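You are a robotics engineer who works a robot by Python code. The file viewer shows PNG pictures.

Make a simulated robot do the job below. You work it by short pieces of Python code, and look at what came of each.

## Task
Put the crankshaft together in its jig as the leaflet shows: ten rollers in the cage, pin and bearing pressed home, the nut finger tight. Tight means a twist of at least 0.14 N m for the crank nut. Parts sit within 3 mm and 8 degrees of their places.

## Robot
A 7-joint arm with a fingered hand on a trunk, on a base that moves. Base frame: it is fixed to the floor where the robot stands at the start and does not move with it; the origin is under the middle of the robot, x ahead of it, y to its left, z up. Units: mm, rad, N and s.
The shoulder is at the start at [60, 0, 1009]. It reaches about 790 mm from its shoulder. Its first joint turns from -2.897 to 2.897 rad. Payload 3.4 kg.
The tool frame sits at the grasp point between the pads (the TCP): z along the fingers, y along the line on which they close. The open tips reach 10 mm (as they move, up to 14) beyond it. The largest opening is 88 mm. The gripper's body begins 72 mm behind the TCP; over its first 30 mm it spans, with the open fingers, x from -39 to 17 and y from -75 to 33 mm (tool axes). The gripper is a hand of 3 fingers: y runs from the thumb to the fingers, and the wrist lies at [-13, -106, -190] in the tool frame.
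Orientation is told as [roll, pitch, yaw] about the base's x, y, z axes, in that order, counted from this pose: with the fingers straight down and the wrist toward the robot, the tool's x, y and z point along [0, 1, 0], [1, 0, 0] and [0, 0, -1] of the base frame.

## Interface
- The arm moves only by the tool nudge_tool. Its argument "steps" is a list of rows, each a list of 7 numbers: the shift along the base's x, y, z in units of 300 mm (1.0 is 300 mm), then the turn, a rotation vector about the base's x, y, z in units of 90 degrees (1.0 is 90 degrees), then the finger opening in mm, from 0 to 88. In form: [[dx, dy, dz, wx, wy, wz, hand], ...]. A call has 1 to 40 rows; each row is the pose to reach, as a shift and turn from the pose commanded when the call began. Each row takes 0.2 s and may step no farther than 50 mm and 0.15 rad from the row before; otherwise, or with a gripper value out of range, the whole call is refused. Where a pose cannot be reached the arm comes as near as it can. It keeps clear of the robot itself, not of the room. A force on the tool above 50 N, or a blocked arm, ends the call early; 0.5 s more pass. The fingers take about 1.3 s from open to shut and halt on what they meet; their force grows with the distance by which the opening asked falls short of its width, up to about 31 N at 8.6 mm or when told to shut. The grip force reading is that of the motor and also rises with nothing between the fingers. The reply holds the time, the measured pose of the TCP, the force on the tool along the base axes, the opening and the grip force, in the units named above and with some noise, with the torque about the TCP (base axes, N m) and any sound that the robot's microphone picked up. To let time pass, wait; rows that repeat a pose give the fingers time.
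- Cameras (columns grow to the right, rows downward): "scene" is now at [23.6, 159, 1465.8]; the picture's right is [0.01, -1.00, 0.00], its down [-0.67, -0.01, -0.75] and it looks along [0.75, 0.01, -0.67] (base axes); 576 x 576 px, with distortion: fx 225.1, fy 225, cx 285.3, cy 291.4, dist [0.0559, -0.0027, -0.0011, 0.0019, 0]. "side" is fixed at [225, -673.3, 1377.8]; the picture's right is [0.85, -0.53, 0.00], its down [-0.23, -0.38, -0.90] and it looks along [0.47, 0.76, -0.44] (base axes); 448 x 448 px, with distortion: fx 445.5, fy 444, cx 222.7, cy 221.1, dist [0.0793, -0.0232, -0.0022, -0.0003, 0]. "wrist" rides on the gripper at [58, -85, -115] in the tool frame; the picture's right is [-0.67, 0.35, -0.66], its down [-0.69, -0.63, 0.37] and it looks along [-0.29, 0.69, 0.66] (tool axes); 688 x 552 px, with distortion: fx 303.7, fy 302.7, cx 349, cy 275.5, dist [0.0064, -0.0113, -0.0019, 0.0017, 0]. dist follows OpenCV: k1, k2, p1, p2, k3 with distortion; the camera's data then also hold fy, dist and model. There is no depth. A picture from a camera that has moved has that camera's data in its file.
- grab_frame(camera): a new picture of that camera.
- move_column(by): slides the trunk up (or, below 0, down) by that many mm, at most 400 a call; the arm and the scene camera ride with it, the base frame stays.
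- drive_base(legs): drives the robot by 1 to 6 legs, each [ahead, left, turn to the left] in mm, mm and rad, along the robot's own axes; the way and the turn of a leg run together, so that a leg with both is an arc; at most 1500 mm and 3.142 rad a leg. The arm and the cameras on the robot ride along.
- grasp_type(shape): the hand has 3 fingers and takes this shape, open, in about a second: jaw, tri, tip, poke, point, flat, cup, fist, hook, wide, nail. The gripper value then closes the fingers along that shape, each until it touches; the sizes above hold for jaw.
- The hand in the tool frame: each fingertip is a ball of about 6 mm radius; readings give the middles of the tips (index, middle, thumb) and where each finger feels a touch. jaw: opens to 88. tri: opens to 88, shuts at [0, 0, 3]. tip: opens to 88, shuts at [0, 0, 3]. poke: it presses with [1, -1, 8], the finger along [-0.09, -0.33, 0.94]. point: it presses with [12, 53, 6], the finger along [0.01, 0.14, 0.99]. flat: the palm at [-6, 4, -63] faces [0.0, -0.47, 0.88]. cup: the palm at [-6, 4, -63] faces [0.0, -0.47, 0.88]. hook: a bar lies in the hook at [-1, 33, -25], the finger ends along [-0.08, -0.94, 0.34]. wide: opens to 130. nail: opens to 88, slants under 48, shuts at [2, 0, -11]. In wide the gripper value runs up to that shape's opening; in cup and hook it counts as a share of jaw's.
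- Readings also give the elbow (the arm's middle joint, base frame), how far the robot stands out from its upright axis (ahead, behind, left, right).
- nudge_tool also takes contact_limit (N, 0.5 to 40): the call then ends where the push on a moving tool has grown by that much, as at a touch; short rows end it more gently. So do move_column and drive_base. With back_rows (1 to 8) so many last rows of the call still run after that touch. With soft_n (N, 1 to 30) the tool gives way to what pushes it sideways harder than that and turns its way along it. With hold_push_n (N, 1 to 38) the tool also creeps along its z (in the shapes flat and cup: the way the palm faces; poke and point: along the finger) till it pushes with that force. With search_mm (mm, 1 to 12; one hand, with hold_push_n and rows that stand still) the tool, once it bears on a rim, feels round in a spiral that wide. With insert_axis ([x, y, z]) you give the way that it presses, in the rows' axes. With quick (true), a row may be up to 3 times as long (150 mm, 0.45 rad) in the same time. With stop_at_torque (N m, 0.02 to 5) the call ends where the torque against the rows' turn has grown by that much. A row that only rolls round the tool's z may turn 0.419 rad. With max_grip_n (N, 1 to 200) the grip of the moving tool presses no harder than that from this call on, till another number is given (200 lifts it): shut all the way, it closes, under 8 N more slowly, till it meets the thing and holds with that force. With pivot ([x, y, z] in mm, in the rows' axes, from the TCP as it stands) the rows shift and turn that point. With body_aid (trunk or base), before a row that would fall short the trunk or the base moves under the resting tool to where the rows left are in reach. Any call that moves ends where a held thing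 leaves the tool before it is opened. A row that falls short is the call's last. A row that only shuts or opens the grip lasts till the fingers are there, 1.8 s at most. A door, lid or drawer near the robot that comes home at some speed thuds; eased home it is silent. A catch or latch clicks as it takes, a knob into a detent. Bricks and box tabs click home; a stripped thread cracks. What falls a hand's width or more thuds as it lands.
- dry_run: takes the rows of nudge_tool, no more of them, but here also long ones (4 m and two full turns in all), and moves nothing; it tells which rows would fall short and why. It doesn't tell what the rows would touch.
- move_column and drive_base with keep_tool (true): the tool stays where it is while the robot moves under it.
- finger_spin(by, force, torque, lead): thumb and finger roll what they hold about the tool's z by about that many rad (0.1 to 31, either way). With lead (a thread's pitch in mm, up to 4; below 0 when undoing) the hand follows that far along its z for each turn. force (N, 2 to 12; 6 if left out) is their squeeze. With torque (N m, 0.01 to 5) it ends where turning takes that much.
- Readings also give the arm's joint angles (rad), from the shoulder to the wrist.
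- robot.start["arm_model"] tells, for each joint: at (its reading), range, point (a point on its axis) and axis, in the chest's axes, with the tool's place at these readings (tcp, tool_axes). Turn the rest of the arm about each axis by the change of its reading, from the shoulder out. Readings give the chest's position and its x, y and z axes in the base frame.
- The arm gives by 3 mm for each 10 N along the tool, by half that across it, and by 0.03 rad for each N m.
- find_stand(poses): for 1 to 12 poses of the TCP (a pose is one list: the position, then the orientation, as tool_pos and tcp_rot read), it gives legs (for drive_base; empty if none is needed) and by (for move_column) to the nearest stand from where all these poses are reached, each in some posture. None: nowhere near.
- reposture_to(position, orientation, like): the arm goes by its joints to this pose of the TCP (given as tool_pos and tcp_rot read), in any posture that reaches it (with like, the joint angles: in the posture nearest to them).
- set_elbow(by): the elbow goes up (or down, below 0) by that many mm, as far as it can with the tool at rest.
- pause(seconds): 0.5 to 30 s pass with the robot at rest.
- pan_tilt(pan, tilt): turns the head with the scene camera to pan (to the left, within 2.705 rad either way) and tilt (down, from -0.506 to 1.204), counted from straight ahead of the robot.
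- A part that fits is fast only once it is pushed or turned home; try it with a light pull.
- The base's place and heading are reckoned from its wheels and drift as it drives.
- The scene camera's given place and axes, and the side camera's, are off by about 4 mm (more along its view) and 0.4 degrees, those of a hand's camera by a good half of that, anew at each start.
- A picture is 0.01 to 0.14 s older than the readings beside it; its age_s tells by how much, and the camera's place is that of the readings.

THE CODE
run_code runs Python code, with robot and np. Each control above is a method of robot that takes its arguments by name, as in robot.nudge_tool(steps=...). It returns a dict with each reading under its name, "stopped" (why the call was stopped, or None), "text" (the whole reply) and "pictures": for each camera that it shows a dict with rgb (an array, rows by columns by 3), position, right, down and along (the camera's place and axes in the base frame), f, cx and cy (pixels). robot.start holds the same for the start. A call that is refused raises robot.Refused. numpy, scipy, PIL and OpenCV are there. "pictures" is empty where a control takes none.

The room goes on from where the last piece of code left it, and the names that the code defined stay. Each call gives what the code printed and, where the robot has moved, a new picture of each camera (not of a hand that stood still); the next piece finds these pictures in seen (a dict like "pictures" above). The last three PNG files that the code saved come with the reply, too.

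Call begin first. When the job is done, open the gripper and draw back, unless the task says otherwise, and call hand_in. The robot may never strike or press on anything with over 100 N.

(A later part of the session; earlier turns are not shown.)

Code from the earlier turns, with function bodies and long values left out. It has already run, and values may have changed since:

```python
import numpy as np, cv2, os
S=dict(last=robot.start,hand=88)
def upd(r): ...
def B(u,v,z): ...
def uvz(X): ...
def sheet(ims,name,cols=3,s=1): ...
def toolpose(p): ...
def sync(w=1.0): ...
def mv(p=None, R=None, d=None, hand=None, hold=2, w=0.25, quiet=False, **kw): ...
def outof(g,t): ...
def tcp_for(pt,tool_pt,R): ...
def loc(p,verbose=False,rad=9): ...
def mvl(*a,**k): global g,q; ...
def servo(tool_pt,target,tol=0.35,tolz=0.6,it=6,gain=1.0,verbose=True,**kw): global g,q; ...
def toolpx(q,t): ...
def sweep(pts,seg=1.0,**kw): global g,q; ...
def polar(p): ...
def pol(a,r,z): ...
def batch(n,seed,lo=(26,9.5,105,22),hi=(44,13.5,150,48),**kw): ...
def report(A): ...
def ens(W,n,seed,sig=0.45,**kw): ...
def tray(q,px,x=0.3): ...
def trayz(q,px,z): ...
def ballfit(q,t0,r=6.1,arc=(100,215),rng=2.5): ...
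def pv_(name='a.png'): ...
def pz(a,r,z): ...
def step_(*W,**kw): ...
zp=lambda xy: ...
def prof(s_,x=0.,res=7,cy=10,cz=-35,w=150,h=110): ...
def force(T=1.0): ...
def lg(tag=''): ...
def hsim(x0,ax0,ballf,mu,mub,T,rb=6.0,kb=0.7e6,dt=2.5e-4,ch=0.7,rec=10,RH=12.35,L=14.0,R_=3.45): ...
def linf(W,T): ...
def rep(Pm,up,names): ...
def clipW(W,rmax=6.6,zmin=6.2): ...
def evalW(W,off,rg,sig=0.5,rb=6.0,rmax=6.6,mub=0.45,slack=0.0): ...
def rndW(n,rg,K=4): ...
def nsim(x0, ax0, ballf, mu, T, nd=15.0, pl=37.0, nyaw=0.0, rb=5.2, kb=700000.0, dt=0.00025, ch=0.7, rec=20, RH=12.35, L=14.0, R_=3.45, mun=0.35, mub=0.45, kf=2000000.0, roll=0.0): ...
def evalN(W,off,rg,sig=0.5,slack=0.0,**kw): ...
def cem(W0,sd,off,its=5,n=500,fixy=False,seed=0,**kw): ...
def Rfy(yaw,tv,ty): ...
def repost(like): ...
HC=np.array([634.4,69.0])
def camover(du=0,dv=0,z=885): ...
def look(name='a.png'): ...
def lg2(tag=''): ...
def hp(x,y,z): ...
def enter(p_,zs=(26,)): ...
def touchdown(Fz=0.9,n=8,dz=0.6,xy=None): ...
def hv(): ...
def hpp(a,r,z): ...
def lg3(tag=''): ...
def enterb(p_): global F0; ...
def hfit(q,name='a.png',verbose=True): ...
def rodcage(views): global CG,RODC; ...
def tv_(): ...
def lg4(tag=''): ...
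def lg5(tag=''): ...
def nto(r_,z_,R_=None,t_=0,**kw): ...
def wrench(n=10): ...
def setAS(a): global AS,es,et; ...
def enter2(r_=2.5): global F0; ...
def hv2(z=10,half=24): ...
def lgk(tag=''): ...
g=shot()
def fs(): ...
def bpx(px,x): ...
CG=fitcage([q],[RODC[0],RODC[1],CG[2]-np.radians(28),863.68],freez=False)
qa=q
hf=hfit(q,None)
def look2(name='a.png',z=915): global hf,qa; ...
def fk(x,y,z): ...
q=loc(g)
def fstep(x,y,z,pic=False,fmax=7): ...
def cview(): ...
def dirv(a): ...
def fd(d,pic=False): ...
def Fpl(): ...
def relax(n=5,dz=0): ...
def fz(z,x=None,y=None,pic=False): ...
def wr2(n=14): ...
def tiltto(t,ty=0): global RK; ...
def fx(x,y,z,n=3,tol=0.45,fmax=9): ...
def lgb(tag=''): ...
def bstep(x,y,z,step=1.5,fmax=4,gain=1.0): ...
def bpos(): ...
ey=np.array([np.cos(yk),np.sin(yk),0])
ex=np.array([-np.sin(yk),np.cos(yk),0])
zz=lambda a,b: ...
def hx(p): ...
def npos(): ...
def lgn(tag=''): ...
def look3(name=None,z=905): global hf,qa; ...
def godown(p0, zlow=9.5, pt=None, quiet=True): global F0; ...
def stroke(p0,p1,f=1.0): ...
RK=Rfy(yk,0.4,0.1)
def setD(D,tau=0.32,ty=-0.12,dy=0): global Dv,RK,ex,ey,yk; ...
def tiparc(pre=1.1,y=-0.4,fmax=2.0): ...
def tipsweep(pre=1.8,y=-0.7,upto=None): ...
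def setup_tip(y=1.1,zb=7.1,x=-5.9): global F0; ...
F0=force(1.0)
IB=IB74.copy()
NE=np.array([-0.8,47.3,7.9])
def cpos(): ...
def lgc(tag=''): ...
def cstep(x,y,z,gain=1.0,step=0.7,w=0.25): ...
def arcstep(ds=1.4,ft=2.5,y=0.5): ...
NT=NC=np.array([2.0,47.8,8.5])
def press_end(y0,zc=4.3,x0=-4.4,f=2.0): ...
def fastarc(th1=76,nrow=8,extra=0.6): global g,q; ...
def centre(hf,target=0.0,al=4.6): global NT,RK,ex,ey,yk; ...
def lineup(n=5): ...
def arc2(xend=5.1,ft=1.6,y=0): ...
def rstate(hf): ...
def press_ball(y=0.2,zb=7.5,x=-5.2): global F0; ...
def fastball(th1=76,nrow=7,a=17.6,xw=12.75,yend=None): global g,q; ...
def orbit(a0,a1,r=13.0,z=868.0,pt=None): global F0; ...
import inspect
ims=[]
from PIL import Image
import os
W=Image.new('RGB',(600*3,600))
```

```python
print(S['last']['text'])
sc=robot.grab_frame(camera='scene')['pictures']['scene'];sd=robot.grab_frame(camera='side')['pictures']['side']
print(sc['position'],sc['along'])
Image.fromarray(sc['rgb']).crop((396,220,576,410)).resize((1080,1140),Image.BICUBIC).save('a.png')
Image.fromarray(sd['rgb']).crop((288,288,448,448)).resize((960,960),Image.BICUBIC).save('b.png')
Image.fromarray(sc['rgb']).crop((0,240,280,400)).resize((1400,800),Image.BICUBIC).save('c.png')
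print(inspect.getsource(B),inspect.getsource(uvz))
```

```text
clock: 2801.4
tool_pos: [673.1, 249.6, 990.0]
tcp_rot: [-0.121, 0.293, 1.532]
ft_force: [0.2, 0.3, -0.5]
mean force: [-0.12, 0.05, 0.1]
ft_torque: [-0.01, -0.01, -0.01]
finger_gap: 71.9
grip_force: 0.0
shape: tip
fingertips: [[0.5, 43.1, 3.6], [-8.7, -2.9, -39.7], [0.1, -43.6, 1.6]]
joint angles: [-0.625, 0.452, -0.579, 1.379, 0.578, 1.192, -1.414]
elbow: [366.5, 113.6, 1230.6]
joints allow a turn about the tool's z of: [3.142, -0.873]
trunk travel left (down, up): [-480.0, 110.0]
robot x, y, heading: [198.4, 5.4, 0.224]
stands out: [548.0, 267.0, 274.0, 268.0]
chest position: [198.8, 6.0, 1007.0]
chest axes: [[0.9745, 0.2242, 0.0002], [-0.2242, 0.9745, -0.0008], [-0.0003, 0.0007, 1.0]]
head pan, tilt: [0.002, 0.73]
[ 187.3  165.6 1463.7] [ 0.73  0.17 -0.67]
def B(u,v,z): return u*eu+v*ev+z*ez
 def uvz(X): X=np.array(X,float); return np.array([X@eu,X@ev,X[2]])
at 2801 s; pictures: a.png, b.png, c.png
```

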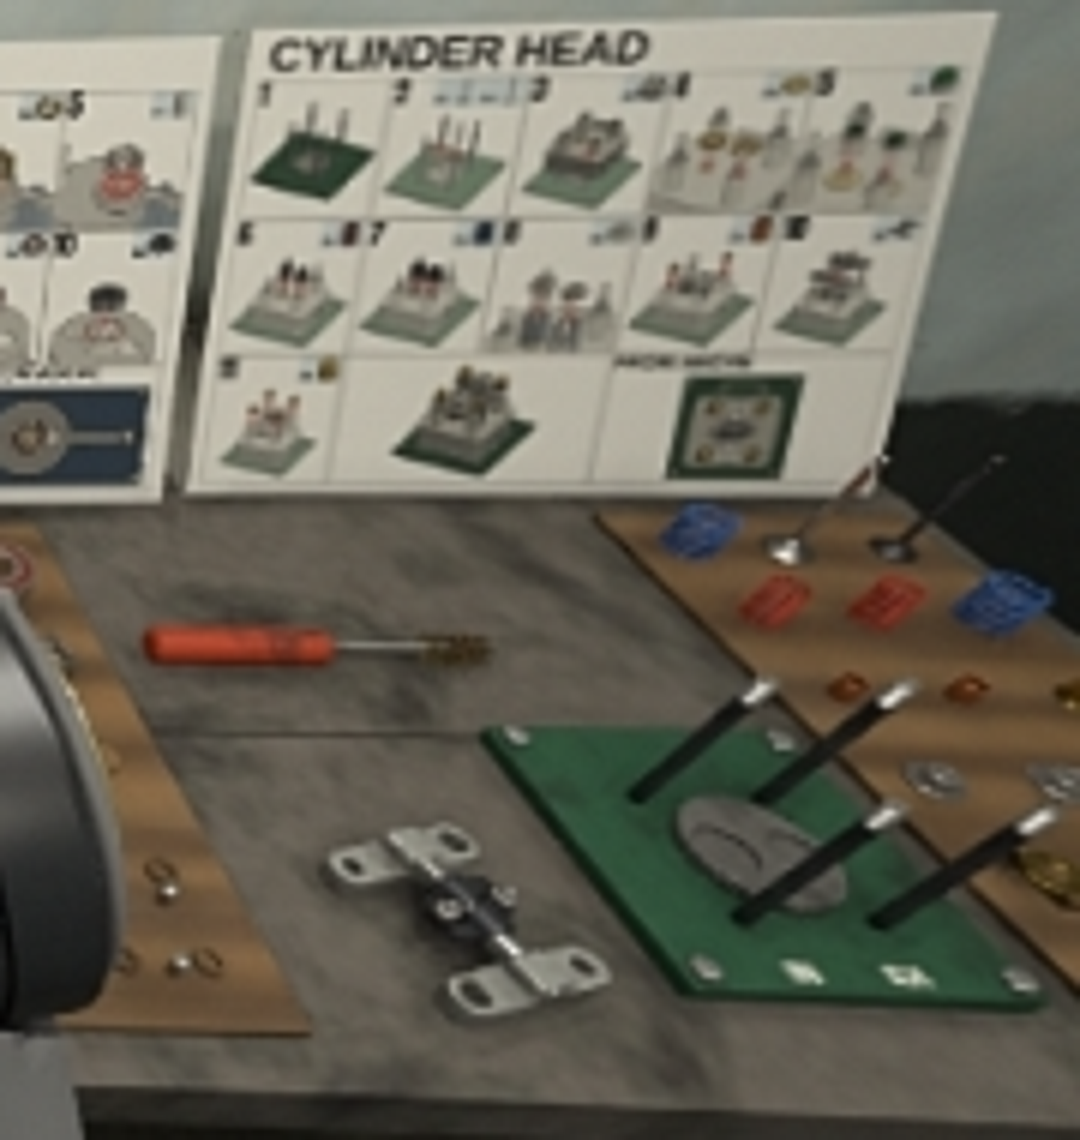

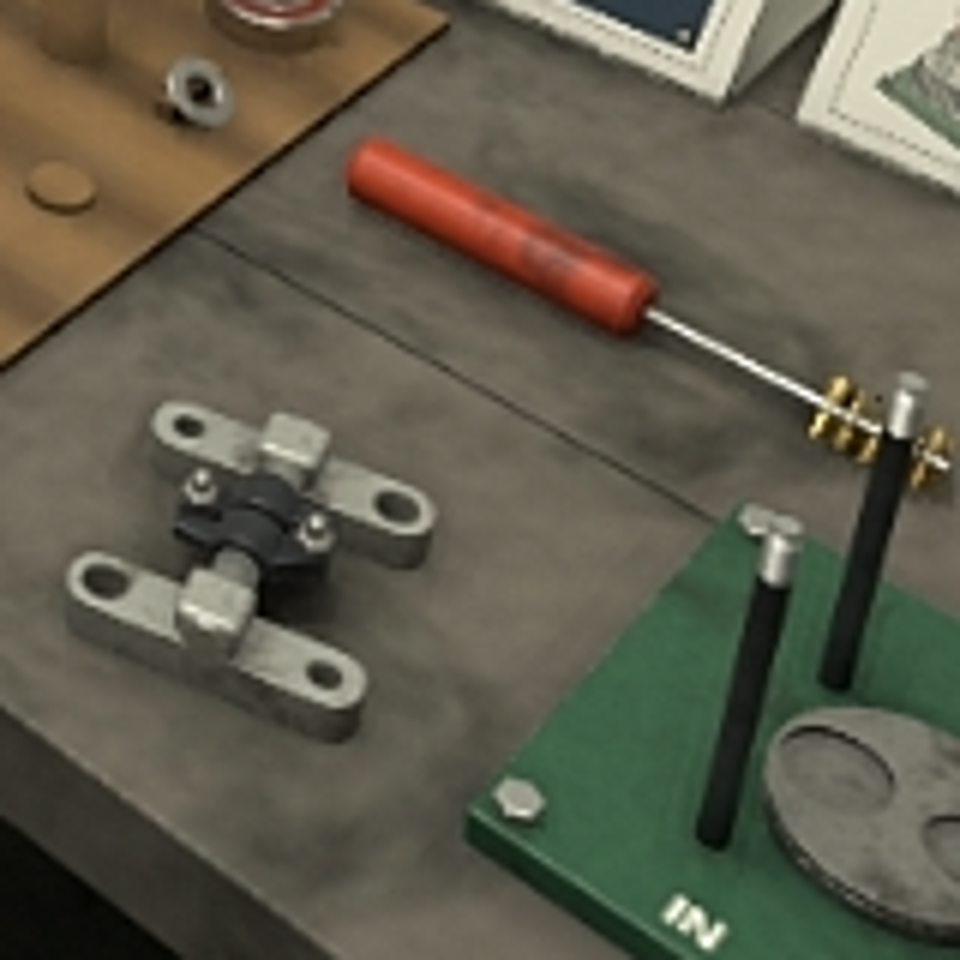

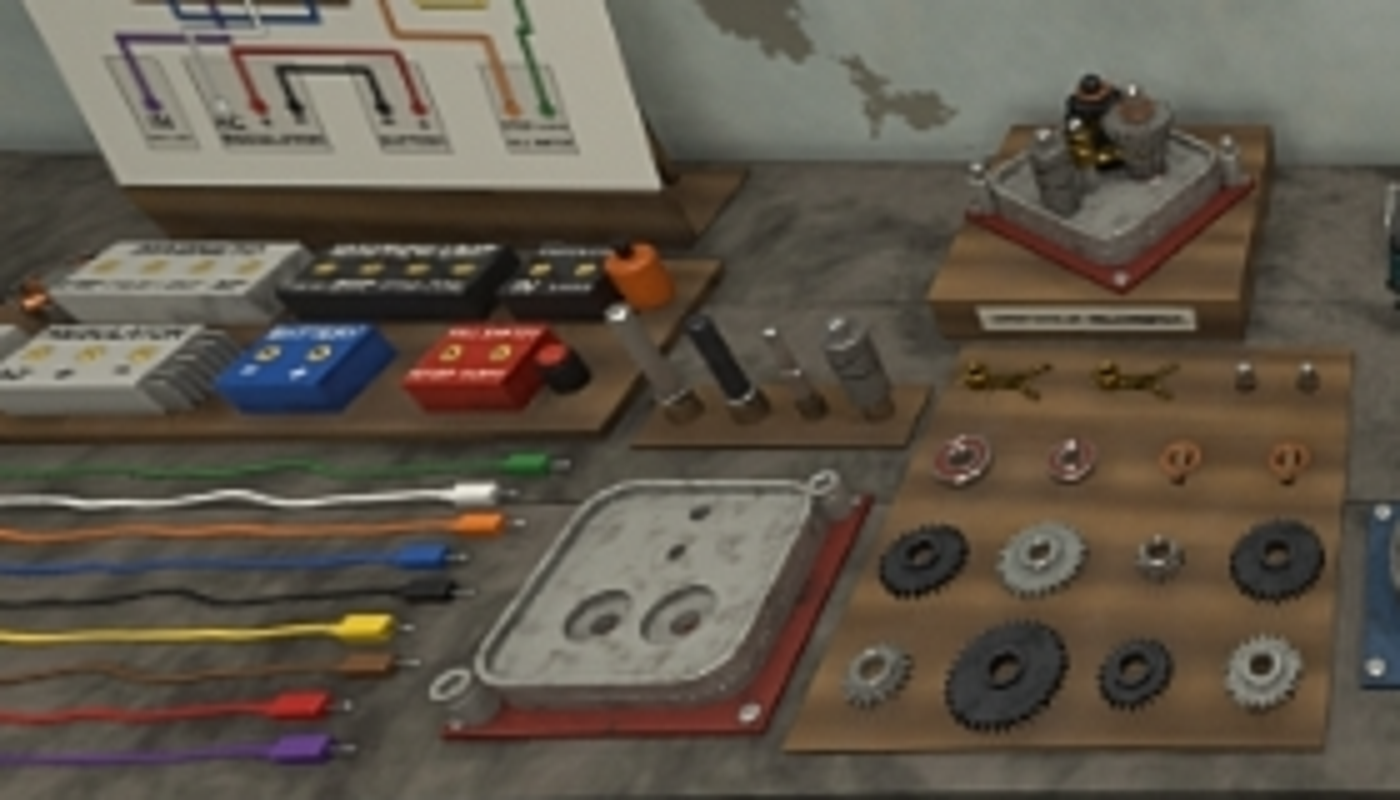

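```python
IB=np.array([0,43.1,3.1]);NT=NC
setD(180,tau=.35,ty=-.03,dy=-30)
mvl(tcp_for(hp(0,0,100),IB,RK),RK)
im0=look3();print(rstate(hf))
def fastarc2(th1=68,nrow=7,extra=0.6,endpre=1.3,lift=True):
    global g,q
    c0=cpos();b=c0[2]-0.4;F=-(fs()-F0)@ex;pre0=0.55*F;rows=[]
    def P(th,pre):
        X=(6.9-b)*np.sin(th)+14.2*np.cos(th)+0.35*np.exp(-th/0.3);Z=14.2*np.sin(th)+b*np.cos(th)
        T=np.array([0,6.9*np.cos(th)]);n=np.array([X,Z])-T;n/=np.linalg.norm(n);return np.array([X,Z])-pre*n
    p0=P(0,pre0)
    for k in range(1,nrow+1):
        th=np.radians(th1)*k/nrow;pre=max(pre0,1.3)+extra*min(1,k/3)
        if k==nrow: pre=endpre
        d=P(th,pre)-p0;v=-d[0]*ex+np.array([0,0,d[1]]);rows.append([float(x) for x in list(B(*v)/300)+[0,0,0,S['hand']]])
    rows+=[rows[-1]]*2
    r=upd(robot.nudge_tool(steps=rows));S['cp']=S['cp']+B(*v);g=sync(0.0);q=loc(g);lgc('end')
    if lift: mvl(d=(0,0,6),step=3,hold=1);mvl(d=-4*ex+np.array([0,0,6]),step=3,hold=1)
ok=press_end(0.0,x0=-3.8);print(ok)
if ok: fastarc2()
im1=look3();print(rstate(hf));sheet([im0,im1],'a.png',cols=2)
```

```text
c [-5.1 -0.3] ang 184 r 5.1 head 179 along 5.1 off 0.4 len 12.1 wid 2.1
(np.float64(179.28628163491845), np.float64(0.2772877764088021), np.float64(5.098358679636195), array([-5.1 , -0.21]))
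 corner x -3.9 y 0.4 z 8.9 | Fx -0.4 Fy 0.1 Fz 0.1 [0.5, 43.1, 3.6] None 
 corner x -4.1 y -0.5 z 6.1 | Fx -0.0 Fy 0.5 Fz 0.3 [0.5, 43.1, 3.6] None 
 corner x -3.0 y 0.1 z 4.2 | Fx -0.1 Fy 0.0 Fz 0.4 [0.5, 43.1, 3.6] None 
 corner x -3.1 y 0.2 z 4.2 | Fx 0.1 Fy 0.6 Fz 0.9 [0.5, 43.1, 3.6] None 
 corner x -1.9 y -0.2 z 4.1 | Fx -0.2 Fy 0.4 Fz 0.7 [0.5, 43.1, 3.6] None 
 corner x -1.5 y 0.9 z 4.4 | Fx -0.2 Fy 0.0 Fz 0.4 [0.5, 43.1, 3.6] None 
 corner x -0.9 y 0.1 z 5.1 | Fx -1.2 Fy 0.0 Fz 0.1 [0.5, 43.1, 3.6] [1.5, 47.9, 8.2] 
 corner x -0.1 y -0.7 z 3.9 | Fx -1.5 Fy 0.1 Fz 0.8 [-1.1, 43.0, 2.7] [1.3, 48.4, 8.6] 
 corner x 0.7 y 0.0 z 3.9 | Fx -1.7 Fy 0.1 Fz 0.8 [-0.6, 44.6, 2.8] [0.2, 49.5, 7.6] 
True
end corner x 6.2 y 0.5 z 13.6 | Fx 0.2 Fy 0.0 Fz 0.5 [0.2, 42.8, 2.2] None 
c [-3.9  0.2] ang 177 r 3.9 head 178 along 3.9 off -0.1 len 12.2 wid 2.1
(np.float64(178.0209383391351), np.float64(-0.1995155939708482), np.float64(3.9476438805389913), array([-3.94,  0.34]))
at 2842 s; pictures: scene, wrist, side, a.png
```

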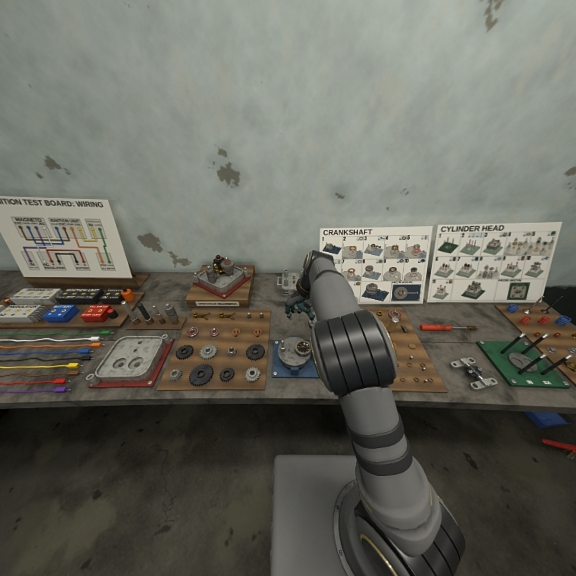

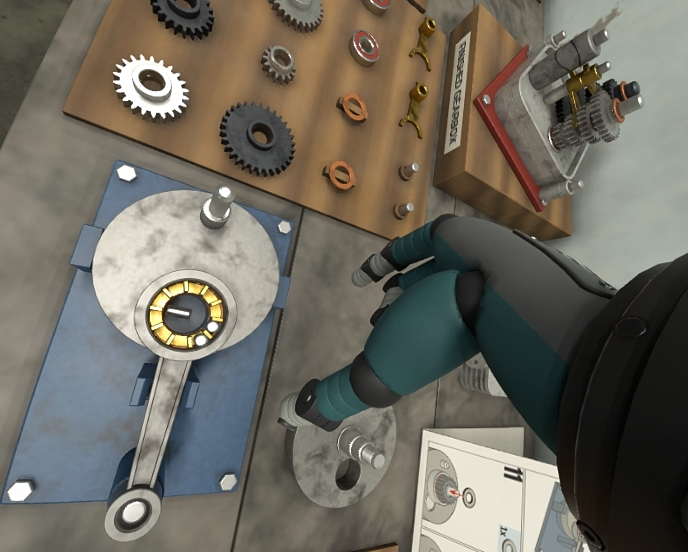

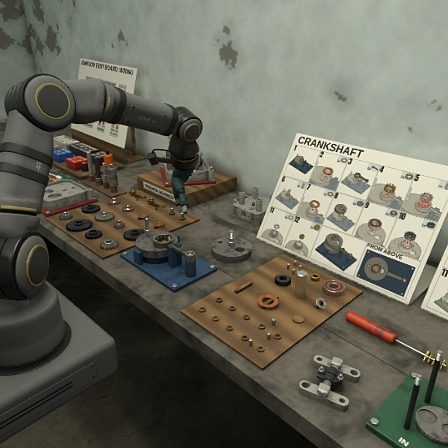

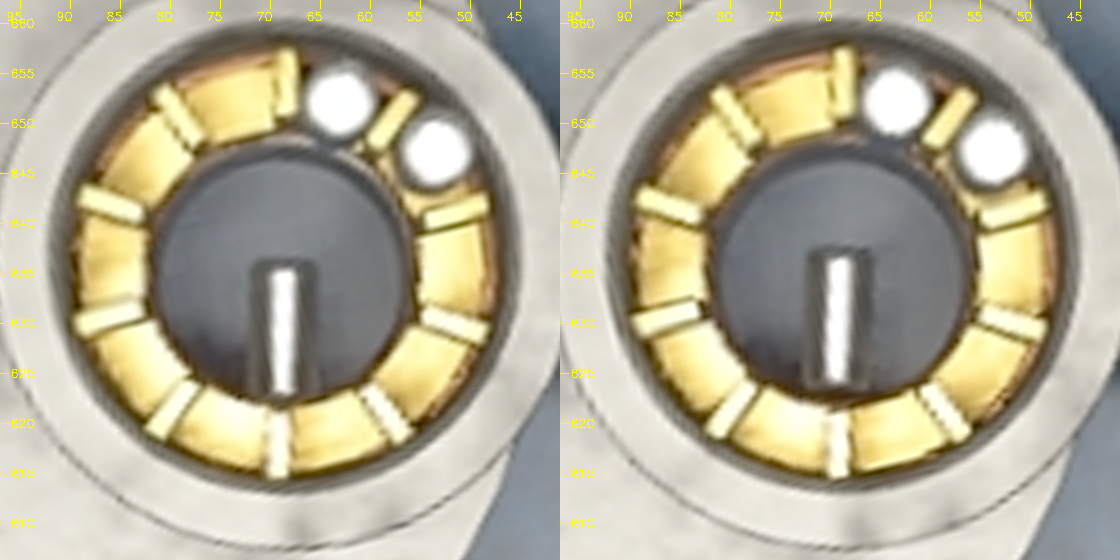

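```python
def rows_go(vs,hold=2):
    global g,q
    rows=[[float(x) for x in list(B(*v)/300)+[0,0,0,S['hand']]] for v in vs];rows+=[rows[-1]]*hold
    r=upd(robot.nudge_tool(steps=rows));S['cp']=S['cp']+B(*vs[-1]);g=sync(0.0);q=loc(g);return r
V3=lambda x,y,z: x*ex+y*ey+np.array([0,0,z])
def stage1(xe=2.1,ze=12.2,ye=0.0):
    c=cpos();dx,dy,dz=xe-c[0],ye-c[1],ze-c[2]
    rows_go([V3(0.0,0.3*dy,0.42*dz),V3(0.35*dx,0.7*dy,0.78*dz),V3(dx,dy,dz)],hold=3);lgc('s1')
    return fs()-F0
ok=press_end(0.0,zc=4.5,x0=-4.2);print(ok)
if ok:
    F=stage1()
    for i in range(4):
        if np.hypot(F@ex,F[2])<0.9: break
        c=cpos();f=np.hypot(F@ex,F[2]);dz=0.45+0.25*(f-1.8)
        rows_go([V3(0.9,-0.5*c[1],dz)],hold=3);lgc('s2');F=fs()-F0
        if cpos()[0]>4.3: break
    mvl(d=(0,0,4),step=0.8,hold=1);mvl(d=-3*ex+np.array([0,0,6]),step=3,hold=1)
im1=look3();print(rstate(hf))
```

```text
corner x -4.1 y 0.5 z 8.4 | Fx 0.2 Fy -0.2 Fz 0.6 [0.2, 42.8, 2.2] None 
 corner x -3.8 y 0.0 z 6.9 | Fx 0.0 Fy -0.4 Fz 0.3 [0.2, 42.8, 2.2] None 
 corner x -3.1 y -0.1 z 4.2 | Fx -0.3 Fy -0.2 Fz 0.6 [0.2, 42.8, 2.2] None 
 corner x -2.9 y 0.5 z 4.1 | Fx -0.2 Fy -0.3 Fz 0.4 [0.2, 42.8, 2.2] None 
 corner x -2.6 y 0.1 z 4.8 | Fx 0.1 Fy -0.0 Fz 0.1 [0.2, 42.8, 2.2] None 
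 corner x -1.5 y -0.3 z 4.6 | Fx -0.4 Fy -0.1 Fz 0.4 [0.2, 42.8, 2.2] None 
 corner x -1.5 y -0.3 z 4.6 | Fx -0.6 Fy -0.2 Fz 0.4 [0.2, 42.8, 2.2] [2.1, 48.4, 7.8] 
 corner x -0.5 y 0.3 z 4.4 | Fx -1.2 Fy -0.4 Fz 0.5 [-1.1, 43.7, 3.2] [0.1, 47.2, 7.5] 
 corner x -0.5 y 0.3 z 4.4 | Fx -1.2 Fy -0.3 Fz 0.5 [-1.1, 43.7, 3.2] [0.8, 47.0, 8.7] 
 corner x 0.3 y -0.1 z 4.2 | Fx -1.5 Fy -0.4 Fz 0.7 [-0.6, 43.7, 2.9] [0.7, 49.2, 6.6] 
True
s1 corner x 2.6 y 0.6 z 12.5 | Fx -0.2 Fy -0.0 Fz 0.2 [-0.3, 43.7, 4.0] None 
c [-2.4  1.1] ang 156 r 2.6 head 182 along 2.3 off -1.2 len 12.4 wid 2.1
(np.float64(181.9790359168589), np.float64(-1.2242261895073654), np.float64(2.319244543264448), array([-2.36,  1.14]))
at 2875 s; pictures: scene, wrist, side
```

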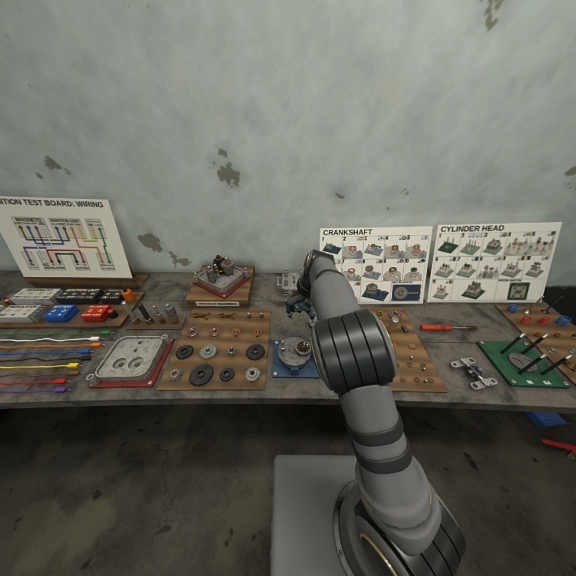

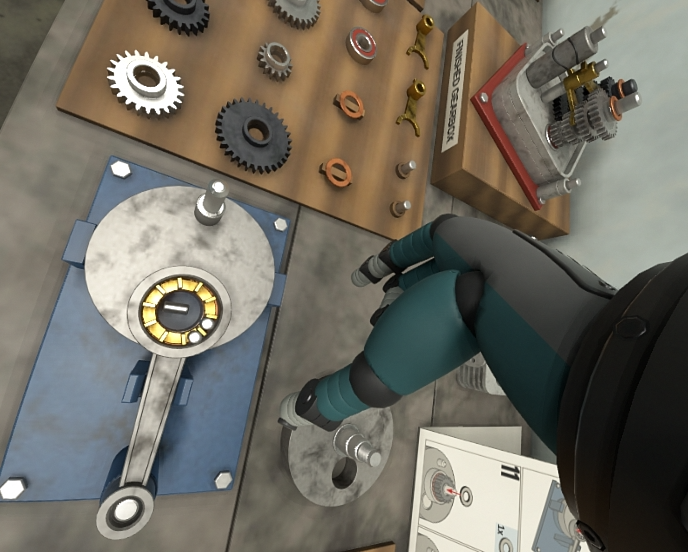

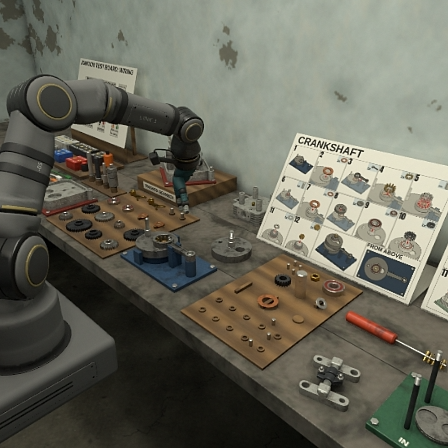

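```python
w=q['rgb'] if 'rgb' in q else g['rgb']
print(q.keys())
tp=np.array(S['last']['fingertips']);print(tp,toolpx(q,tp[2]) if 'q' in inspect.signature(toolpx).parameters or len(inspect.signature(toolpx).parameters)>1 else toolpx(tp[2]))
im=Image.fromarray((255*(w/255.)**0.6).astype('uint8')).crop((260,250,520,450)).resize((1300,1000),Image.BICUBIC);im.save('a.png')
```

```text
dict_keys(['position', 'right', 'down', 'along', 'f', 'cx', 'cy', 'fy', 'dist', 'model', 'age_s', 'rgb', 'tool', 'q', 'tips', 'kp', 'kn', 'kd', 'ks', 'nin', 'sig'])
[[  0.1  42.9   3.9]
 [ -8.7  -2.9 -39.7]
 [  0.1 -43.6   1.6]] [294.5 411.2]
at 2875 s; pictures: a.png
```

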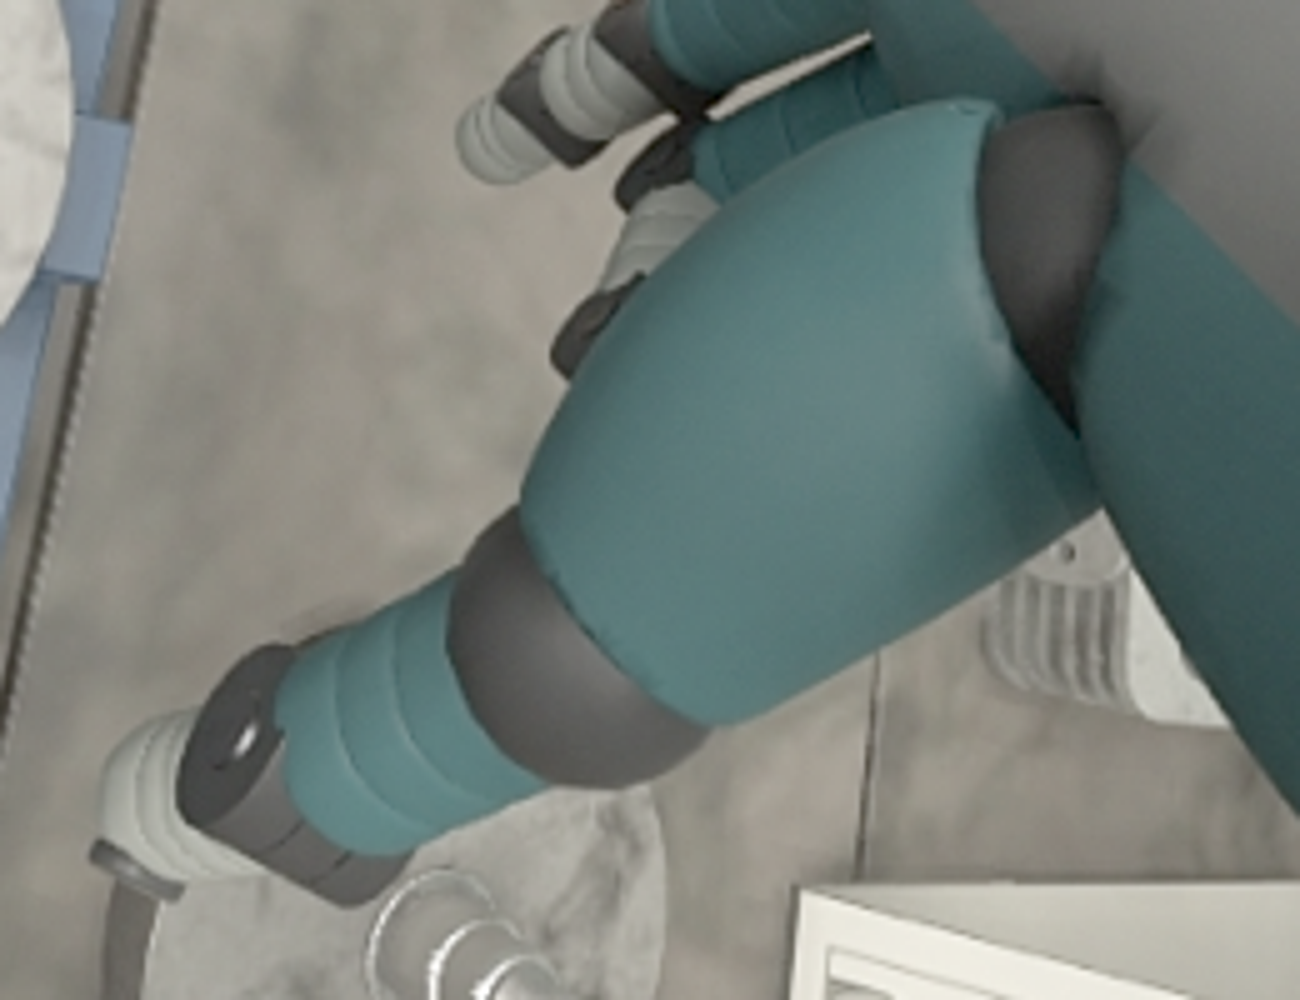

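```python
from scipy.optimize import least_squares
def backx(px,x):
    r=least_squares(lambda p:toolpx(q,[x,p[0],p[1]])-np.array(px),[-40,-30]);P=np.array([x,*r.x]);tp_,tR_=toolpose(q);d=(tp_+tR_@P-q['position'])
    return P.round(1),round(float(d@q['along']),1),round(float(np.linalg.norm(d)),1)
for nm,c in [('screw',(245,738)),('IP',(300,770)),('MCP',(595,640)),('CMC',(1130,250)),('nailtip',(95,850)),('nailroot',(178,892))]:
    px=(260+c[0]/5-0.5,250+c[1]/5-0.5);print(nm,[backx(px,x) for x in (-4,0,4,8)])
print(robot.start['text'][:3000])
```

```text
screw [(array([ -4. , -34.4,   3.7]), 133.2, 144.7), (array([  0. , -37.8,  -3.9]), 124.7, 135.4), (array([  4. , -41.1, -11.5]), 116.2, 126.2), (array([  8. , -44.4, -19.2]), 107.7, 117.0)]
IP [(array([ -4. , -38.5,  -7.4]), 123.0, 134.2), (array([  0. , -41.6, -14.3]), 115.2, 125.6), (array([  4. , -44.6, -21.2]), 107.3, 117.0), (array([  8. , -47.7, -28.1]), 99.5, 108.5)]
MCP [(array([ -4. , -31.3, -37.9]), 107.8, 114.2), (array([  0. , -34.8, -42.9]), 100.9, 106.9), (array([  4. , -38.3, -47.9]), 94.0, 99.6), (array([  8. , -41.8, -52.8]), 87.1, 92.4)]
CMC [(array([ -4. ,  -8.6, -76.9]), 97.6, 107.2), (array([  0. , -13.6, -79.3]), 91.4, 100.4), (array([  4. , -18.6, -81.8]), 85.1, 93.5), (array([  8. , -23.5, -84.3]), 78.9, 86.7)]
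nailtip [(array([ -4. , -43.9,  20.6]), 137.9, 156.1), (array([  0. , -46.6,  11.9]), 129.1, 146.1), (array([  4. , -49.3,   3.2]), 120.3, 136.2), (array([  8. , -52. ,  -5.5]), 111.5, 126.2)]
nailroot [(array([ -4. , -48.3,   2.5]), 122.8, 139.3), (array([  0. , -50.8,  -5. ]), 115.0, 130.4), (array([  4. , -53.2, -12.6]), 107.1, 121.5), (array([  8. , -55.6, -20.1]), 99.3, 112.6)]
clock: 0.0
tool_pos: [302.0, -250.2, 1021.9]
tcp_rot: [0.0, -0.001, 0.001]
ft_force: [-0.6, -0.1, -0.8]
ft_torque: [0.03, 0.03, 0.02]
finger_gap: 87.4
grip_force: 0.1
shape: jaw
fingertips: [[5.9, 49.7, 2.0], [-9.1, 49.8, 3.0], [0.4, -50.4, 0.7]]
joint angles: [0.461, -0.202, -0.564, 2.042, 0.532, 0.984, -1.269]
elbow: [31.9, -5.5, 1273.5]
trunk travel left (down, up): [-482.0, 108.0]
robot x, y, heading: [-0.3, -0.3, 0.001]
stands out: [366.0, 245.0, 237.0, 310.0]
chest position: [-1.7, -0.3, 1008.1]
chest axes: [[1.0, 0.0, 0.0008], [0.0, 1.0, -0.0002], [-0.0008, 0.0002, 1.0]]
head pan, tilt: [0.009, 0.73]
at 2875 s; pictures: none, as the robot has not moved
```

```python
yk=0.03;ey=dirv(np.degrees(yk));ex=dirv(np.degrees(yk)+90);RK=Rfy(yk,0.4,0.12);NT=NE
mvl(d=(0,0,935-outof(q,IB)[2]));mvl(tcp_for(hp(0,0,105),IB,RK),RK)
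stroke(np.array([-4.3,0.6]),np.array([1.2,0.3]))
im1=look3('a.png');print(rstate(hf),S['last']['joint angles'])
```

```text
down nail [-4.4  0.5  6.9] F [-0.   0.   1.1] [[0.2, 47.4, 7.9], None, None] 
end  nail [1.7 0.5 7.5] F [-0.6  0.2  0.1] [None, None, None] 
c [-2.3  1.2] ang 153 r 2.6 head 182 along 2.2 off -1.3 len 12.7 wid 2.1
(np.float64(182.23633535948474), np.float64(-1.3260354494473177), np.float64(2.245569220842801), array([-2.3 ,  1.24])) [-0.857, 0.356, -0.906, 1.817, 0.496, 0.897, -0.227]
at 2900 s; pictures: scene, wrist, side, a.png
```

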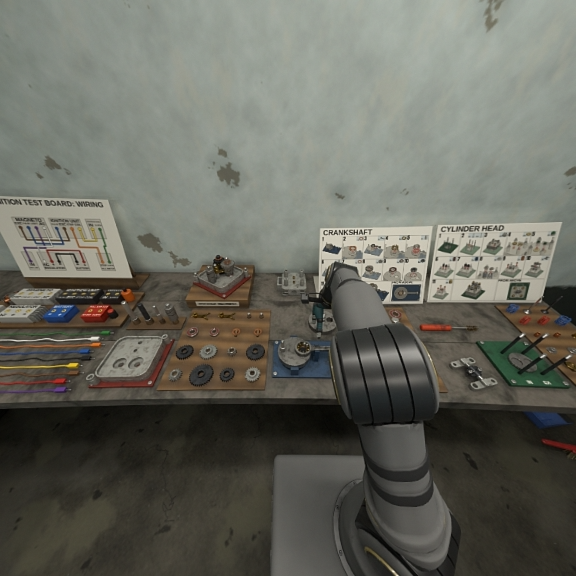

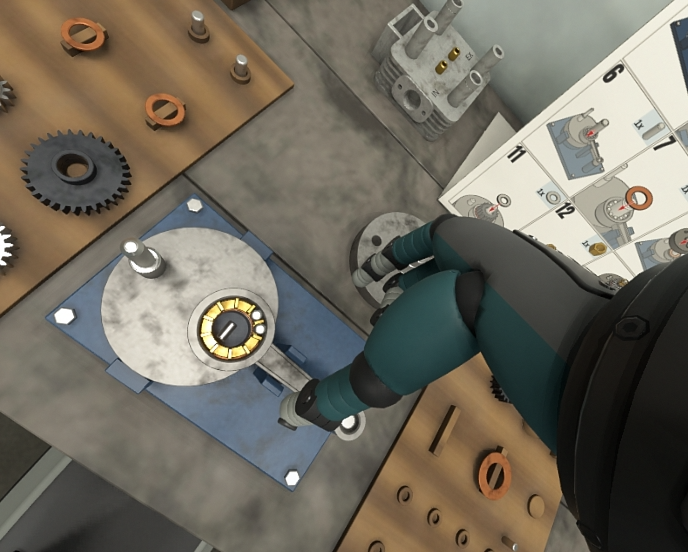

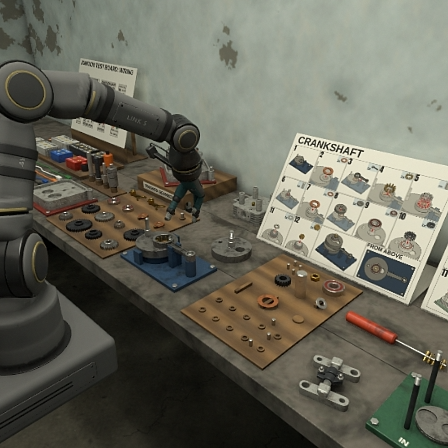

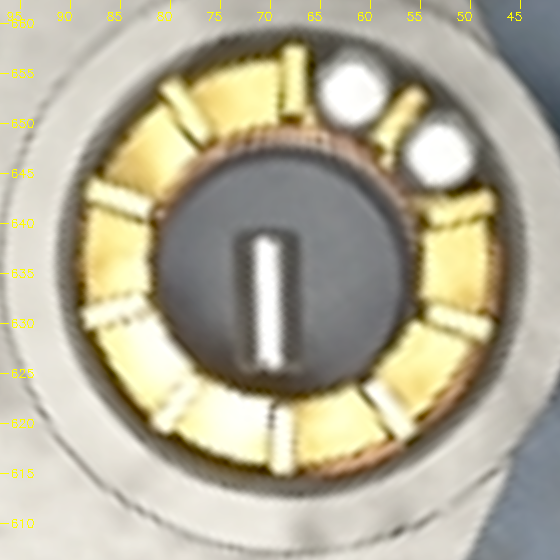

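```python
def drag(p0,p1,f=1.8,n=3):
    if not godown(p0): return
    for i in range(9):
        e=hp(*p0,0)-outof(q,NT);mvl(d=(0.5*e[0],0.5*e[1],-0.7),hold=4,w=0.1)
        if (fs()-F0)[2]>f or npos()[2]<5.0: break
    lgn('down')
    for k in range(1,n+1):
        t=np.array(p0)+(np.array(p1)-np.array(p0))*k/n;fz=(fs()-F0)[2]
        mvl(d=np.r_[t-npos()[:2],np.clip(0.35*(fz-f)-0.1,-0.8,0.5)],step=1.0,hold=4,w=0.0);lgn('  ')
    mvl(d=(0,0,3),step=0.6);b=outof(q,IB)[:2]-HC;k=min(1,5/np.hypot(*b));mvl(d=np.r_[b*(k-1),10],step=2)
RK=Rfy(yk,0.33,0.12)
mvl(tcp_for(hp(0,0,75),IB,RK),RK)
drag(np.array([-4.0,0.6]),np.array([1.5,0.3]))
im1=look3('a.png');print(rstate(hf))
```

```text
down nail [-3.6  0.3  6.3] F [0.3 0.5 2.9] [None, None, None] 
   nail [-2.8 -0.   6.4] F [0.3 0.8 2.5] [None, None, None] 
   nail [0.8 0.3 6.6] F [0.3 0.4 1.5] [[1.6, 46.8, 9.1], None, None] 
   nail [1.  0.4 6.9] F [-0.   0.5  3. ] [[1.2, 46.9, 7.5], None, None] 
c [-3.8  2.2] ang 150 r 4.4 head 183 along 3.7 off -2.4 len 12.3 wid 2.1
(np.float64(183.49832099319937), np.float64(-2.466425279777958), np.float64(3.6963795639129504), array([-3.84,  2.24]))
at 2933 s; pictures: scene, wrist, side, a.png
```

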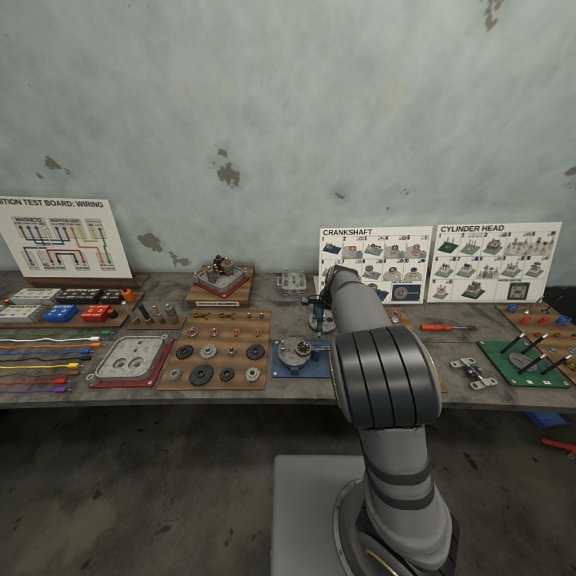

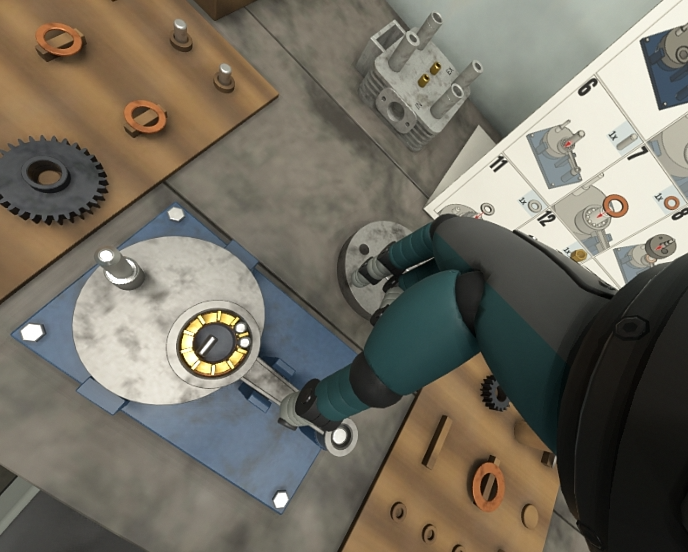

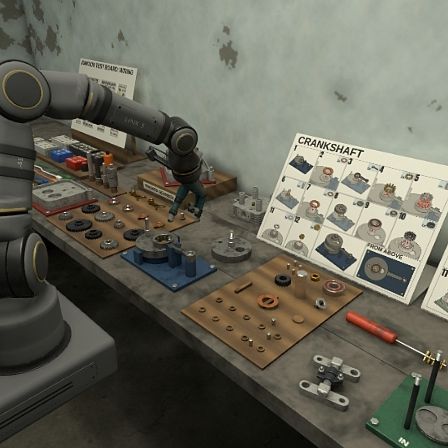

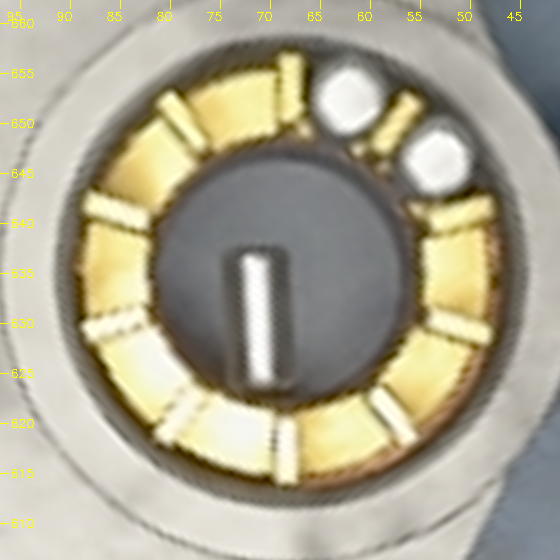

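```python
centre(hf,al=0.0);im0=look3();h,off,al,c=rstate(hf);print(h,off,al,c)
mvl(d=(0,0,940-outof(q,IB)[2]))
setD(h,tau=0.24,ty=-0.05,dy=0)
mvl(tcp_for(hp(0,0,105),IB,RK),RK);im1=look3();print(rstate(hf),S['last']['joint angles'],q['nin'],q['sig'])
sheet([im0,im1],'a.png',cols=2)
```

```text
off -2.5 along 3.7 [-2.2  3.5] [-1.9 -1.3]
down nail [-1.9  3.7  6.9] F [-0.2  0.4  2.5] [[-1.3, 46.9, 7.8], None, None] 
end  nail [-2.  -1.2  6.9] F [-0.4  0.3  3.6] [[-0.3, 47.1, 8.2], None, None] 
c [-3.8 -0.5] ang 188 r 3.9 head 183 along 3.8 off 0.3 len 12.1 wid 2.0
183.41455134173202 0.22429577906774315 3.846857892400532 [-3.83 -0.45]
c [-3.6 -0.6] ang 189 r 3.6 head 183 along 3.6 off 0.4 len 12.1 wid 2.4
(np.float64(182.94336630651162), np.float64(0.3475051961149072), np.float64(3.5889632771034337), array([-3.57, -0.53])) [-0.635, 0.562, -0.559, 1.471, 0.74, 1.206, -1.768] 209 0.09503957773398543
at 2965 s; pictures: scene, wrist, side, a.png
```

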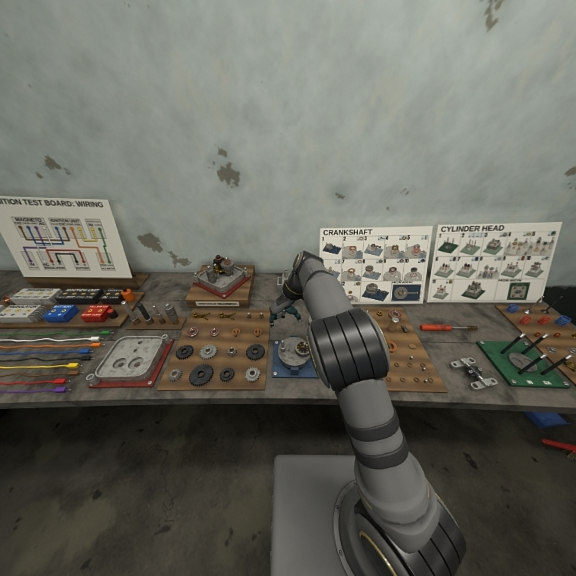

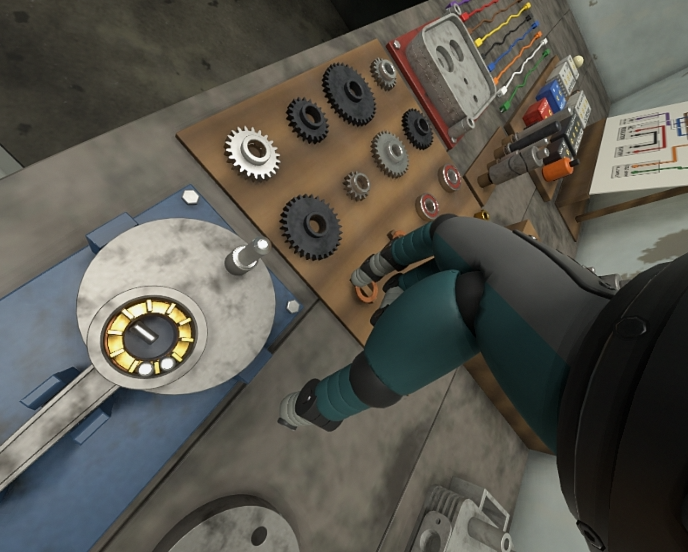

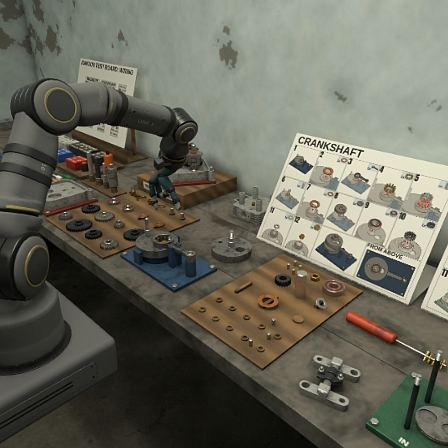

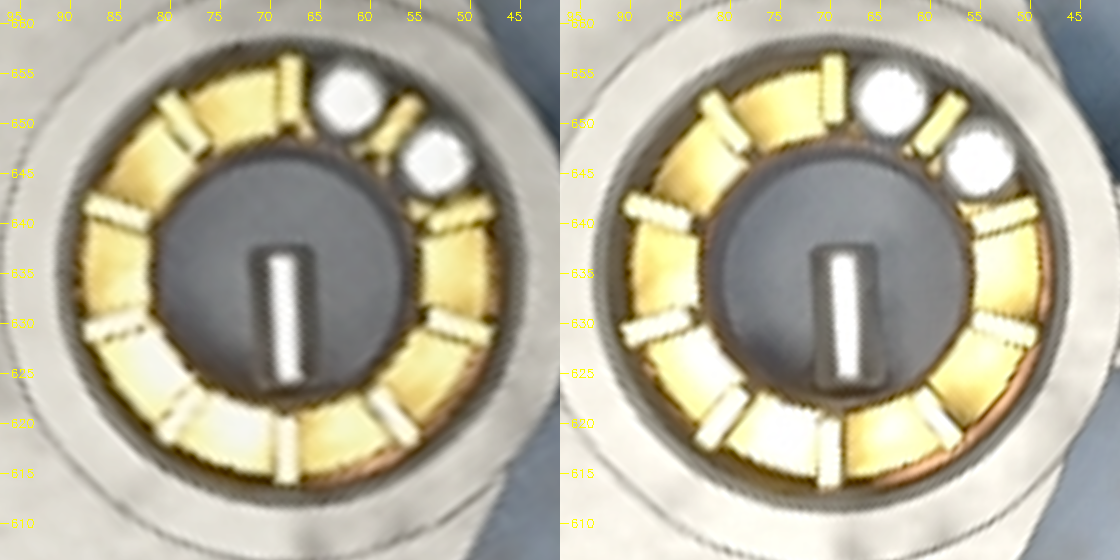

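```python
setD(183,tau=0.27,ty=0.06,dy=0)
mvl(tcp_for(fk(1,-1,70),IB,RK),RK);mvl(d=fk(1,-1,44)-outof(q,IB),step=8);servo(IB,fk(1,-1,42),tol=0.6,tolz=2,it=3,verbose=False);F0=force(2)
ok=True
for p_ in [(1.5,-0.8,26),(2.5,-0.3,17),(2.8,-0.1,14.2)]:
    ok=ok and bstep(*p_,step=2,fmax=4)
if ok:
    servo(IB,fk(2.8,-0.1,14),tol=0.45,tolz=0.8,it=3,gain=0.8,verbose=False);lgb()
    bstep(2.8,-0.1,11.2,step=1,gain=0.9)
    if bpos()[2]>11.6 and (fs()-F0)[2]<1.5: bstep(2.8,-0.1,10.9,step=1,gain=0.9)
    b=bpos();rows_go([V3(-2.5*k,(-0.1-b[1])*k/3,0) for k in (1,2,3)],hold=2);lgb('end')
    mvl(d=(0,0,5),step=2)
im1=look3('a.png');print(rstate(hf))
```

```text
ball x 1.5 y -1.2 z 26.2 | Fx 0.0 Fy 0.2 Fz -0.4 [ 0.9 43.   3.3] [None, None] 
 ball x 2.5 y 0.5 z 17.3 | Fx -0.1 Fy 0.2 Fz -0.0 [ 0.9 43.   3.3] [None, None] 
 ball x 3.1 y 0.4 z 15.5 | Fx -0.1 Fy 3.7 Fz 6.7 [ 0.6 42.3  3.1] [None, None] 
c [-3.5 -0.6] ang 189 r 3.5 head 183 along 3.5 off 0.4 len 12.1 wid 2.1
(np.float64(182.82774626532552), np.float64(0.3237534655996078), np.float64(3.525338343953764), array([-3.51, -0.5 ]))
at 2980 s; pictures: scene, wrist, side, a.png
```

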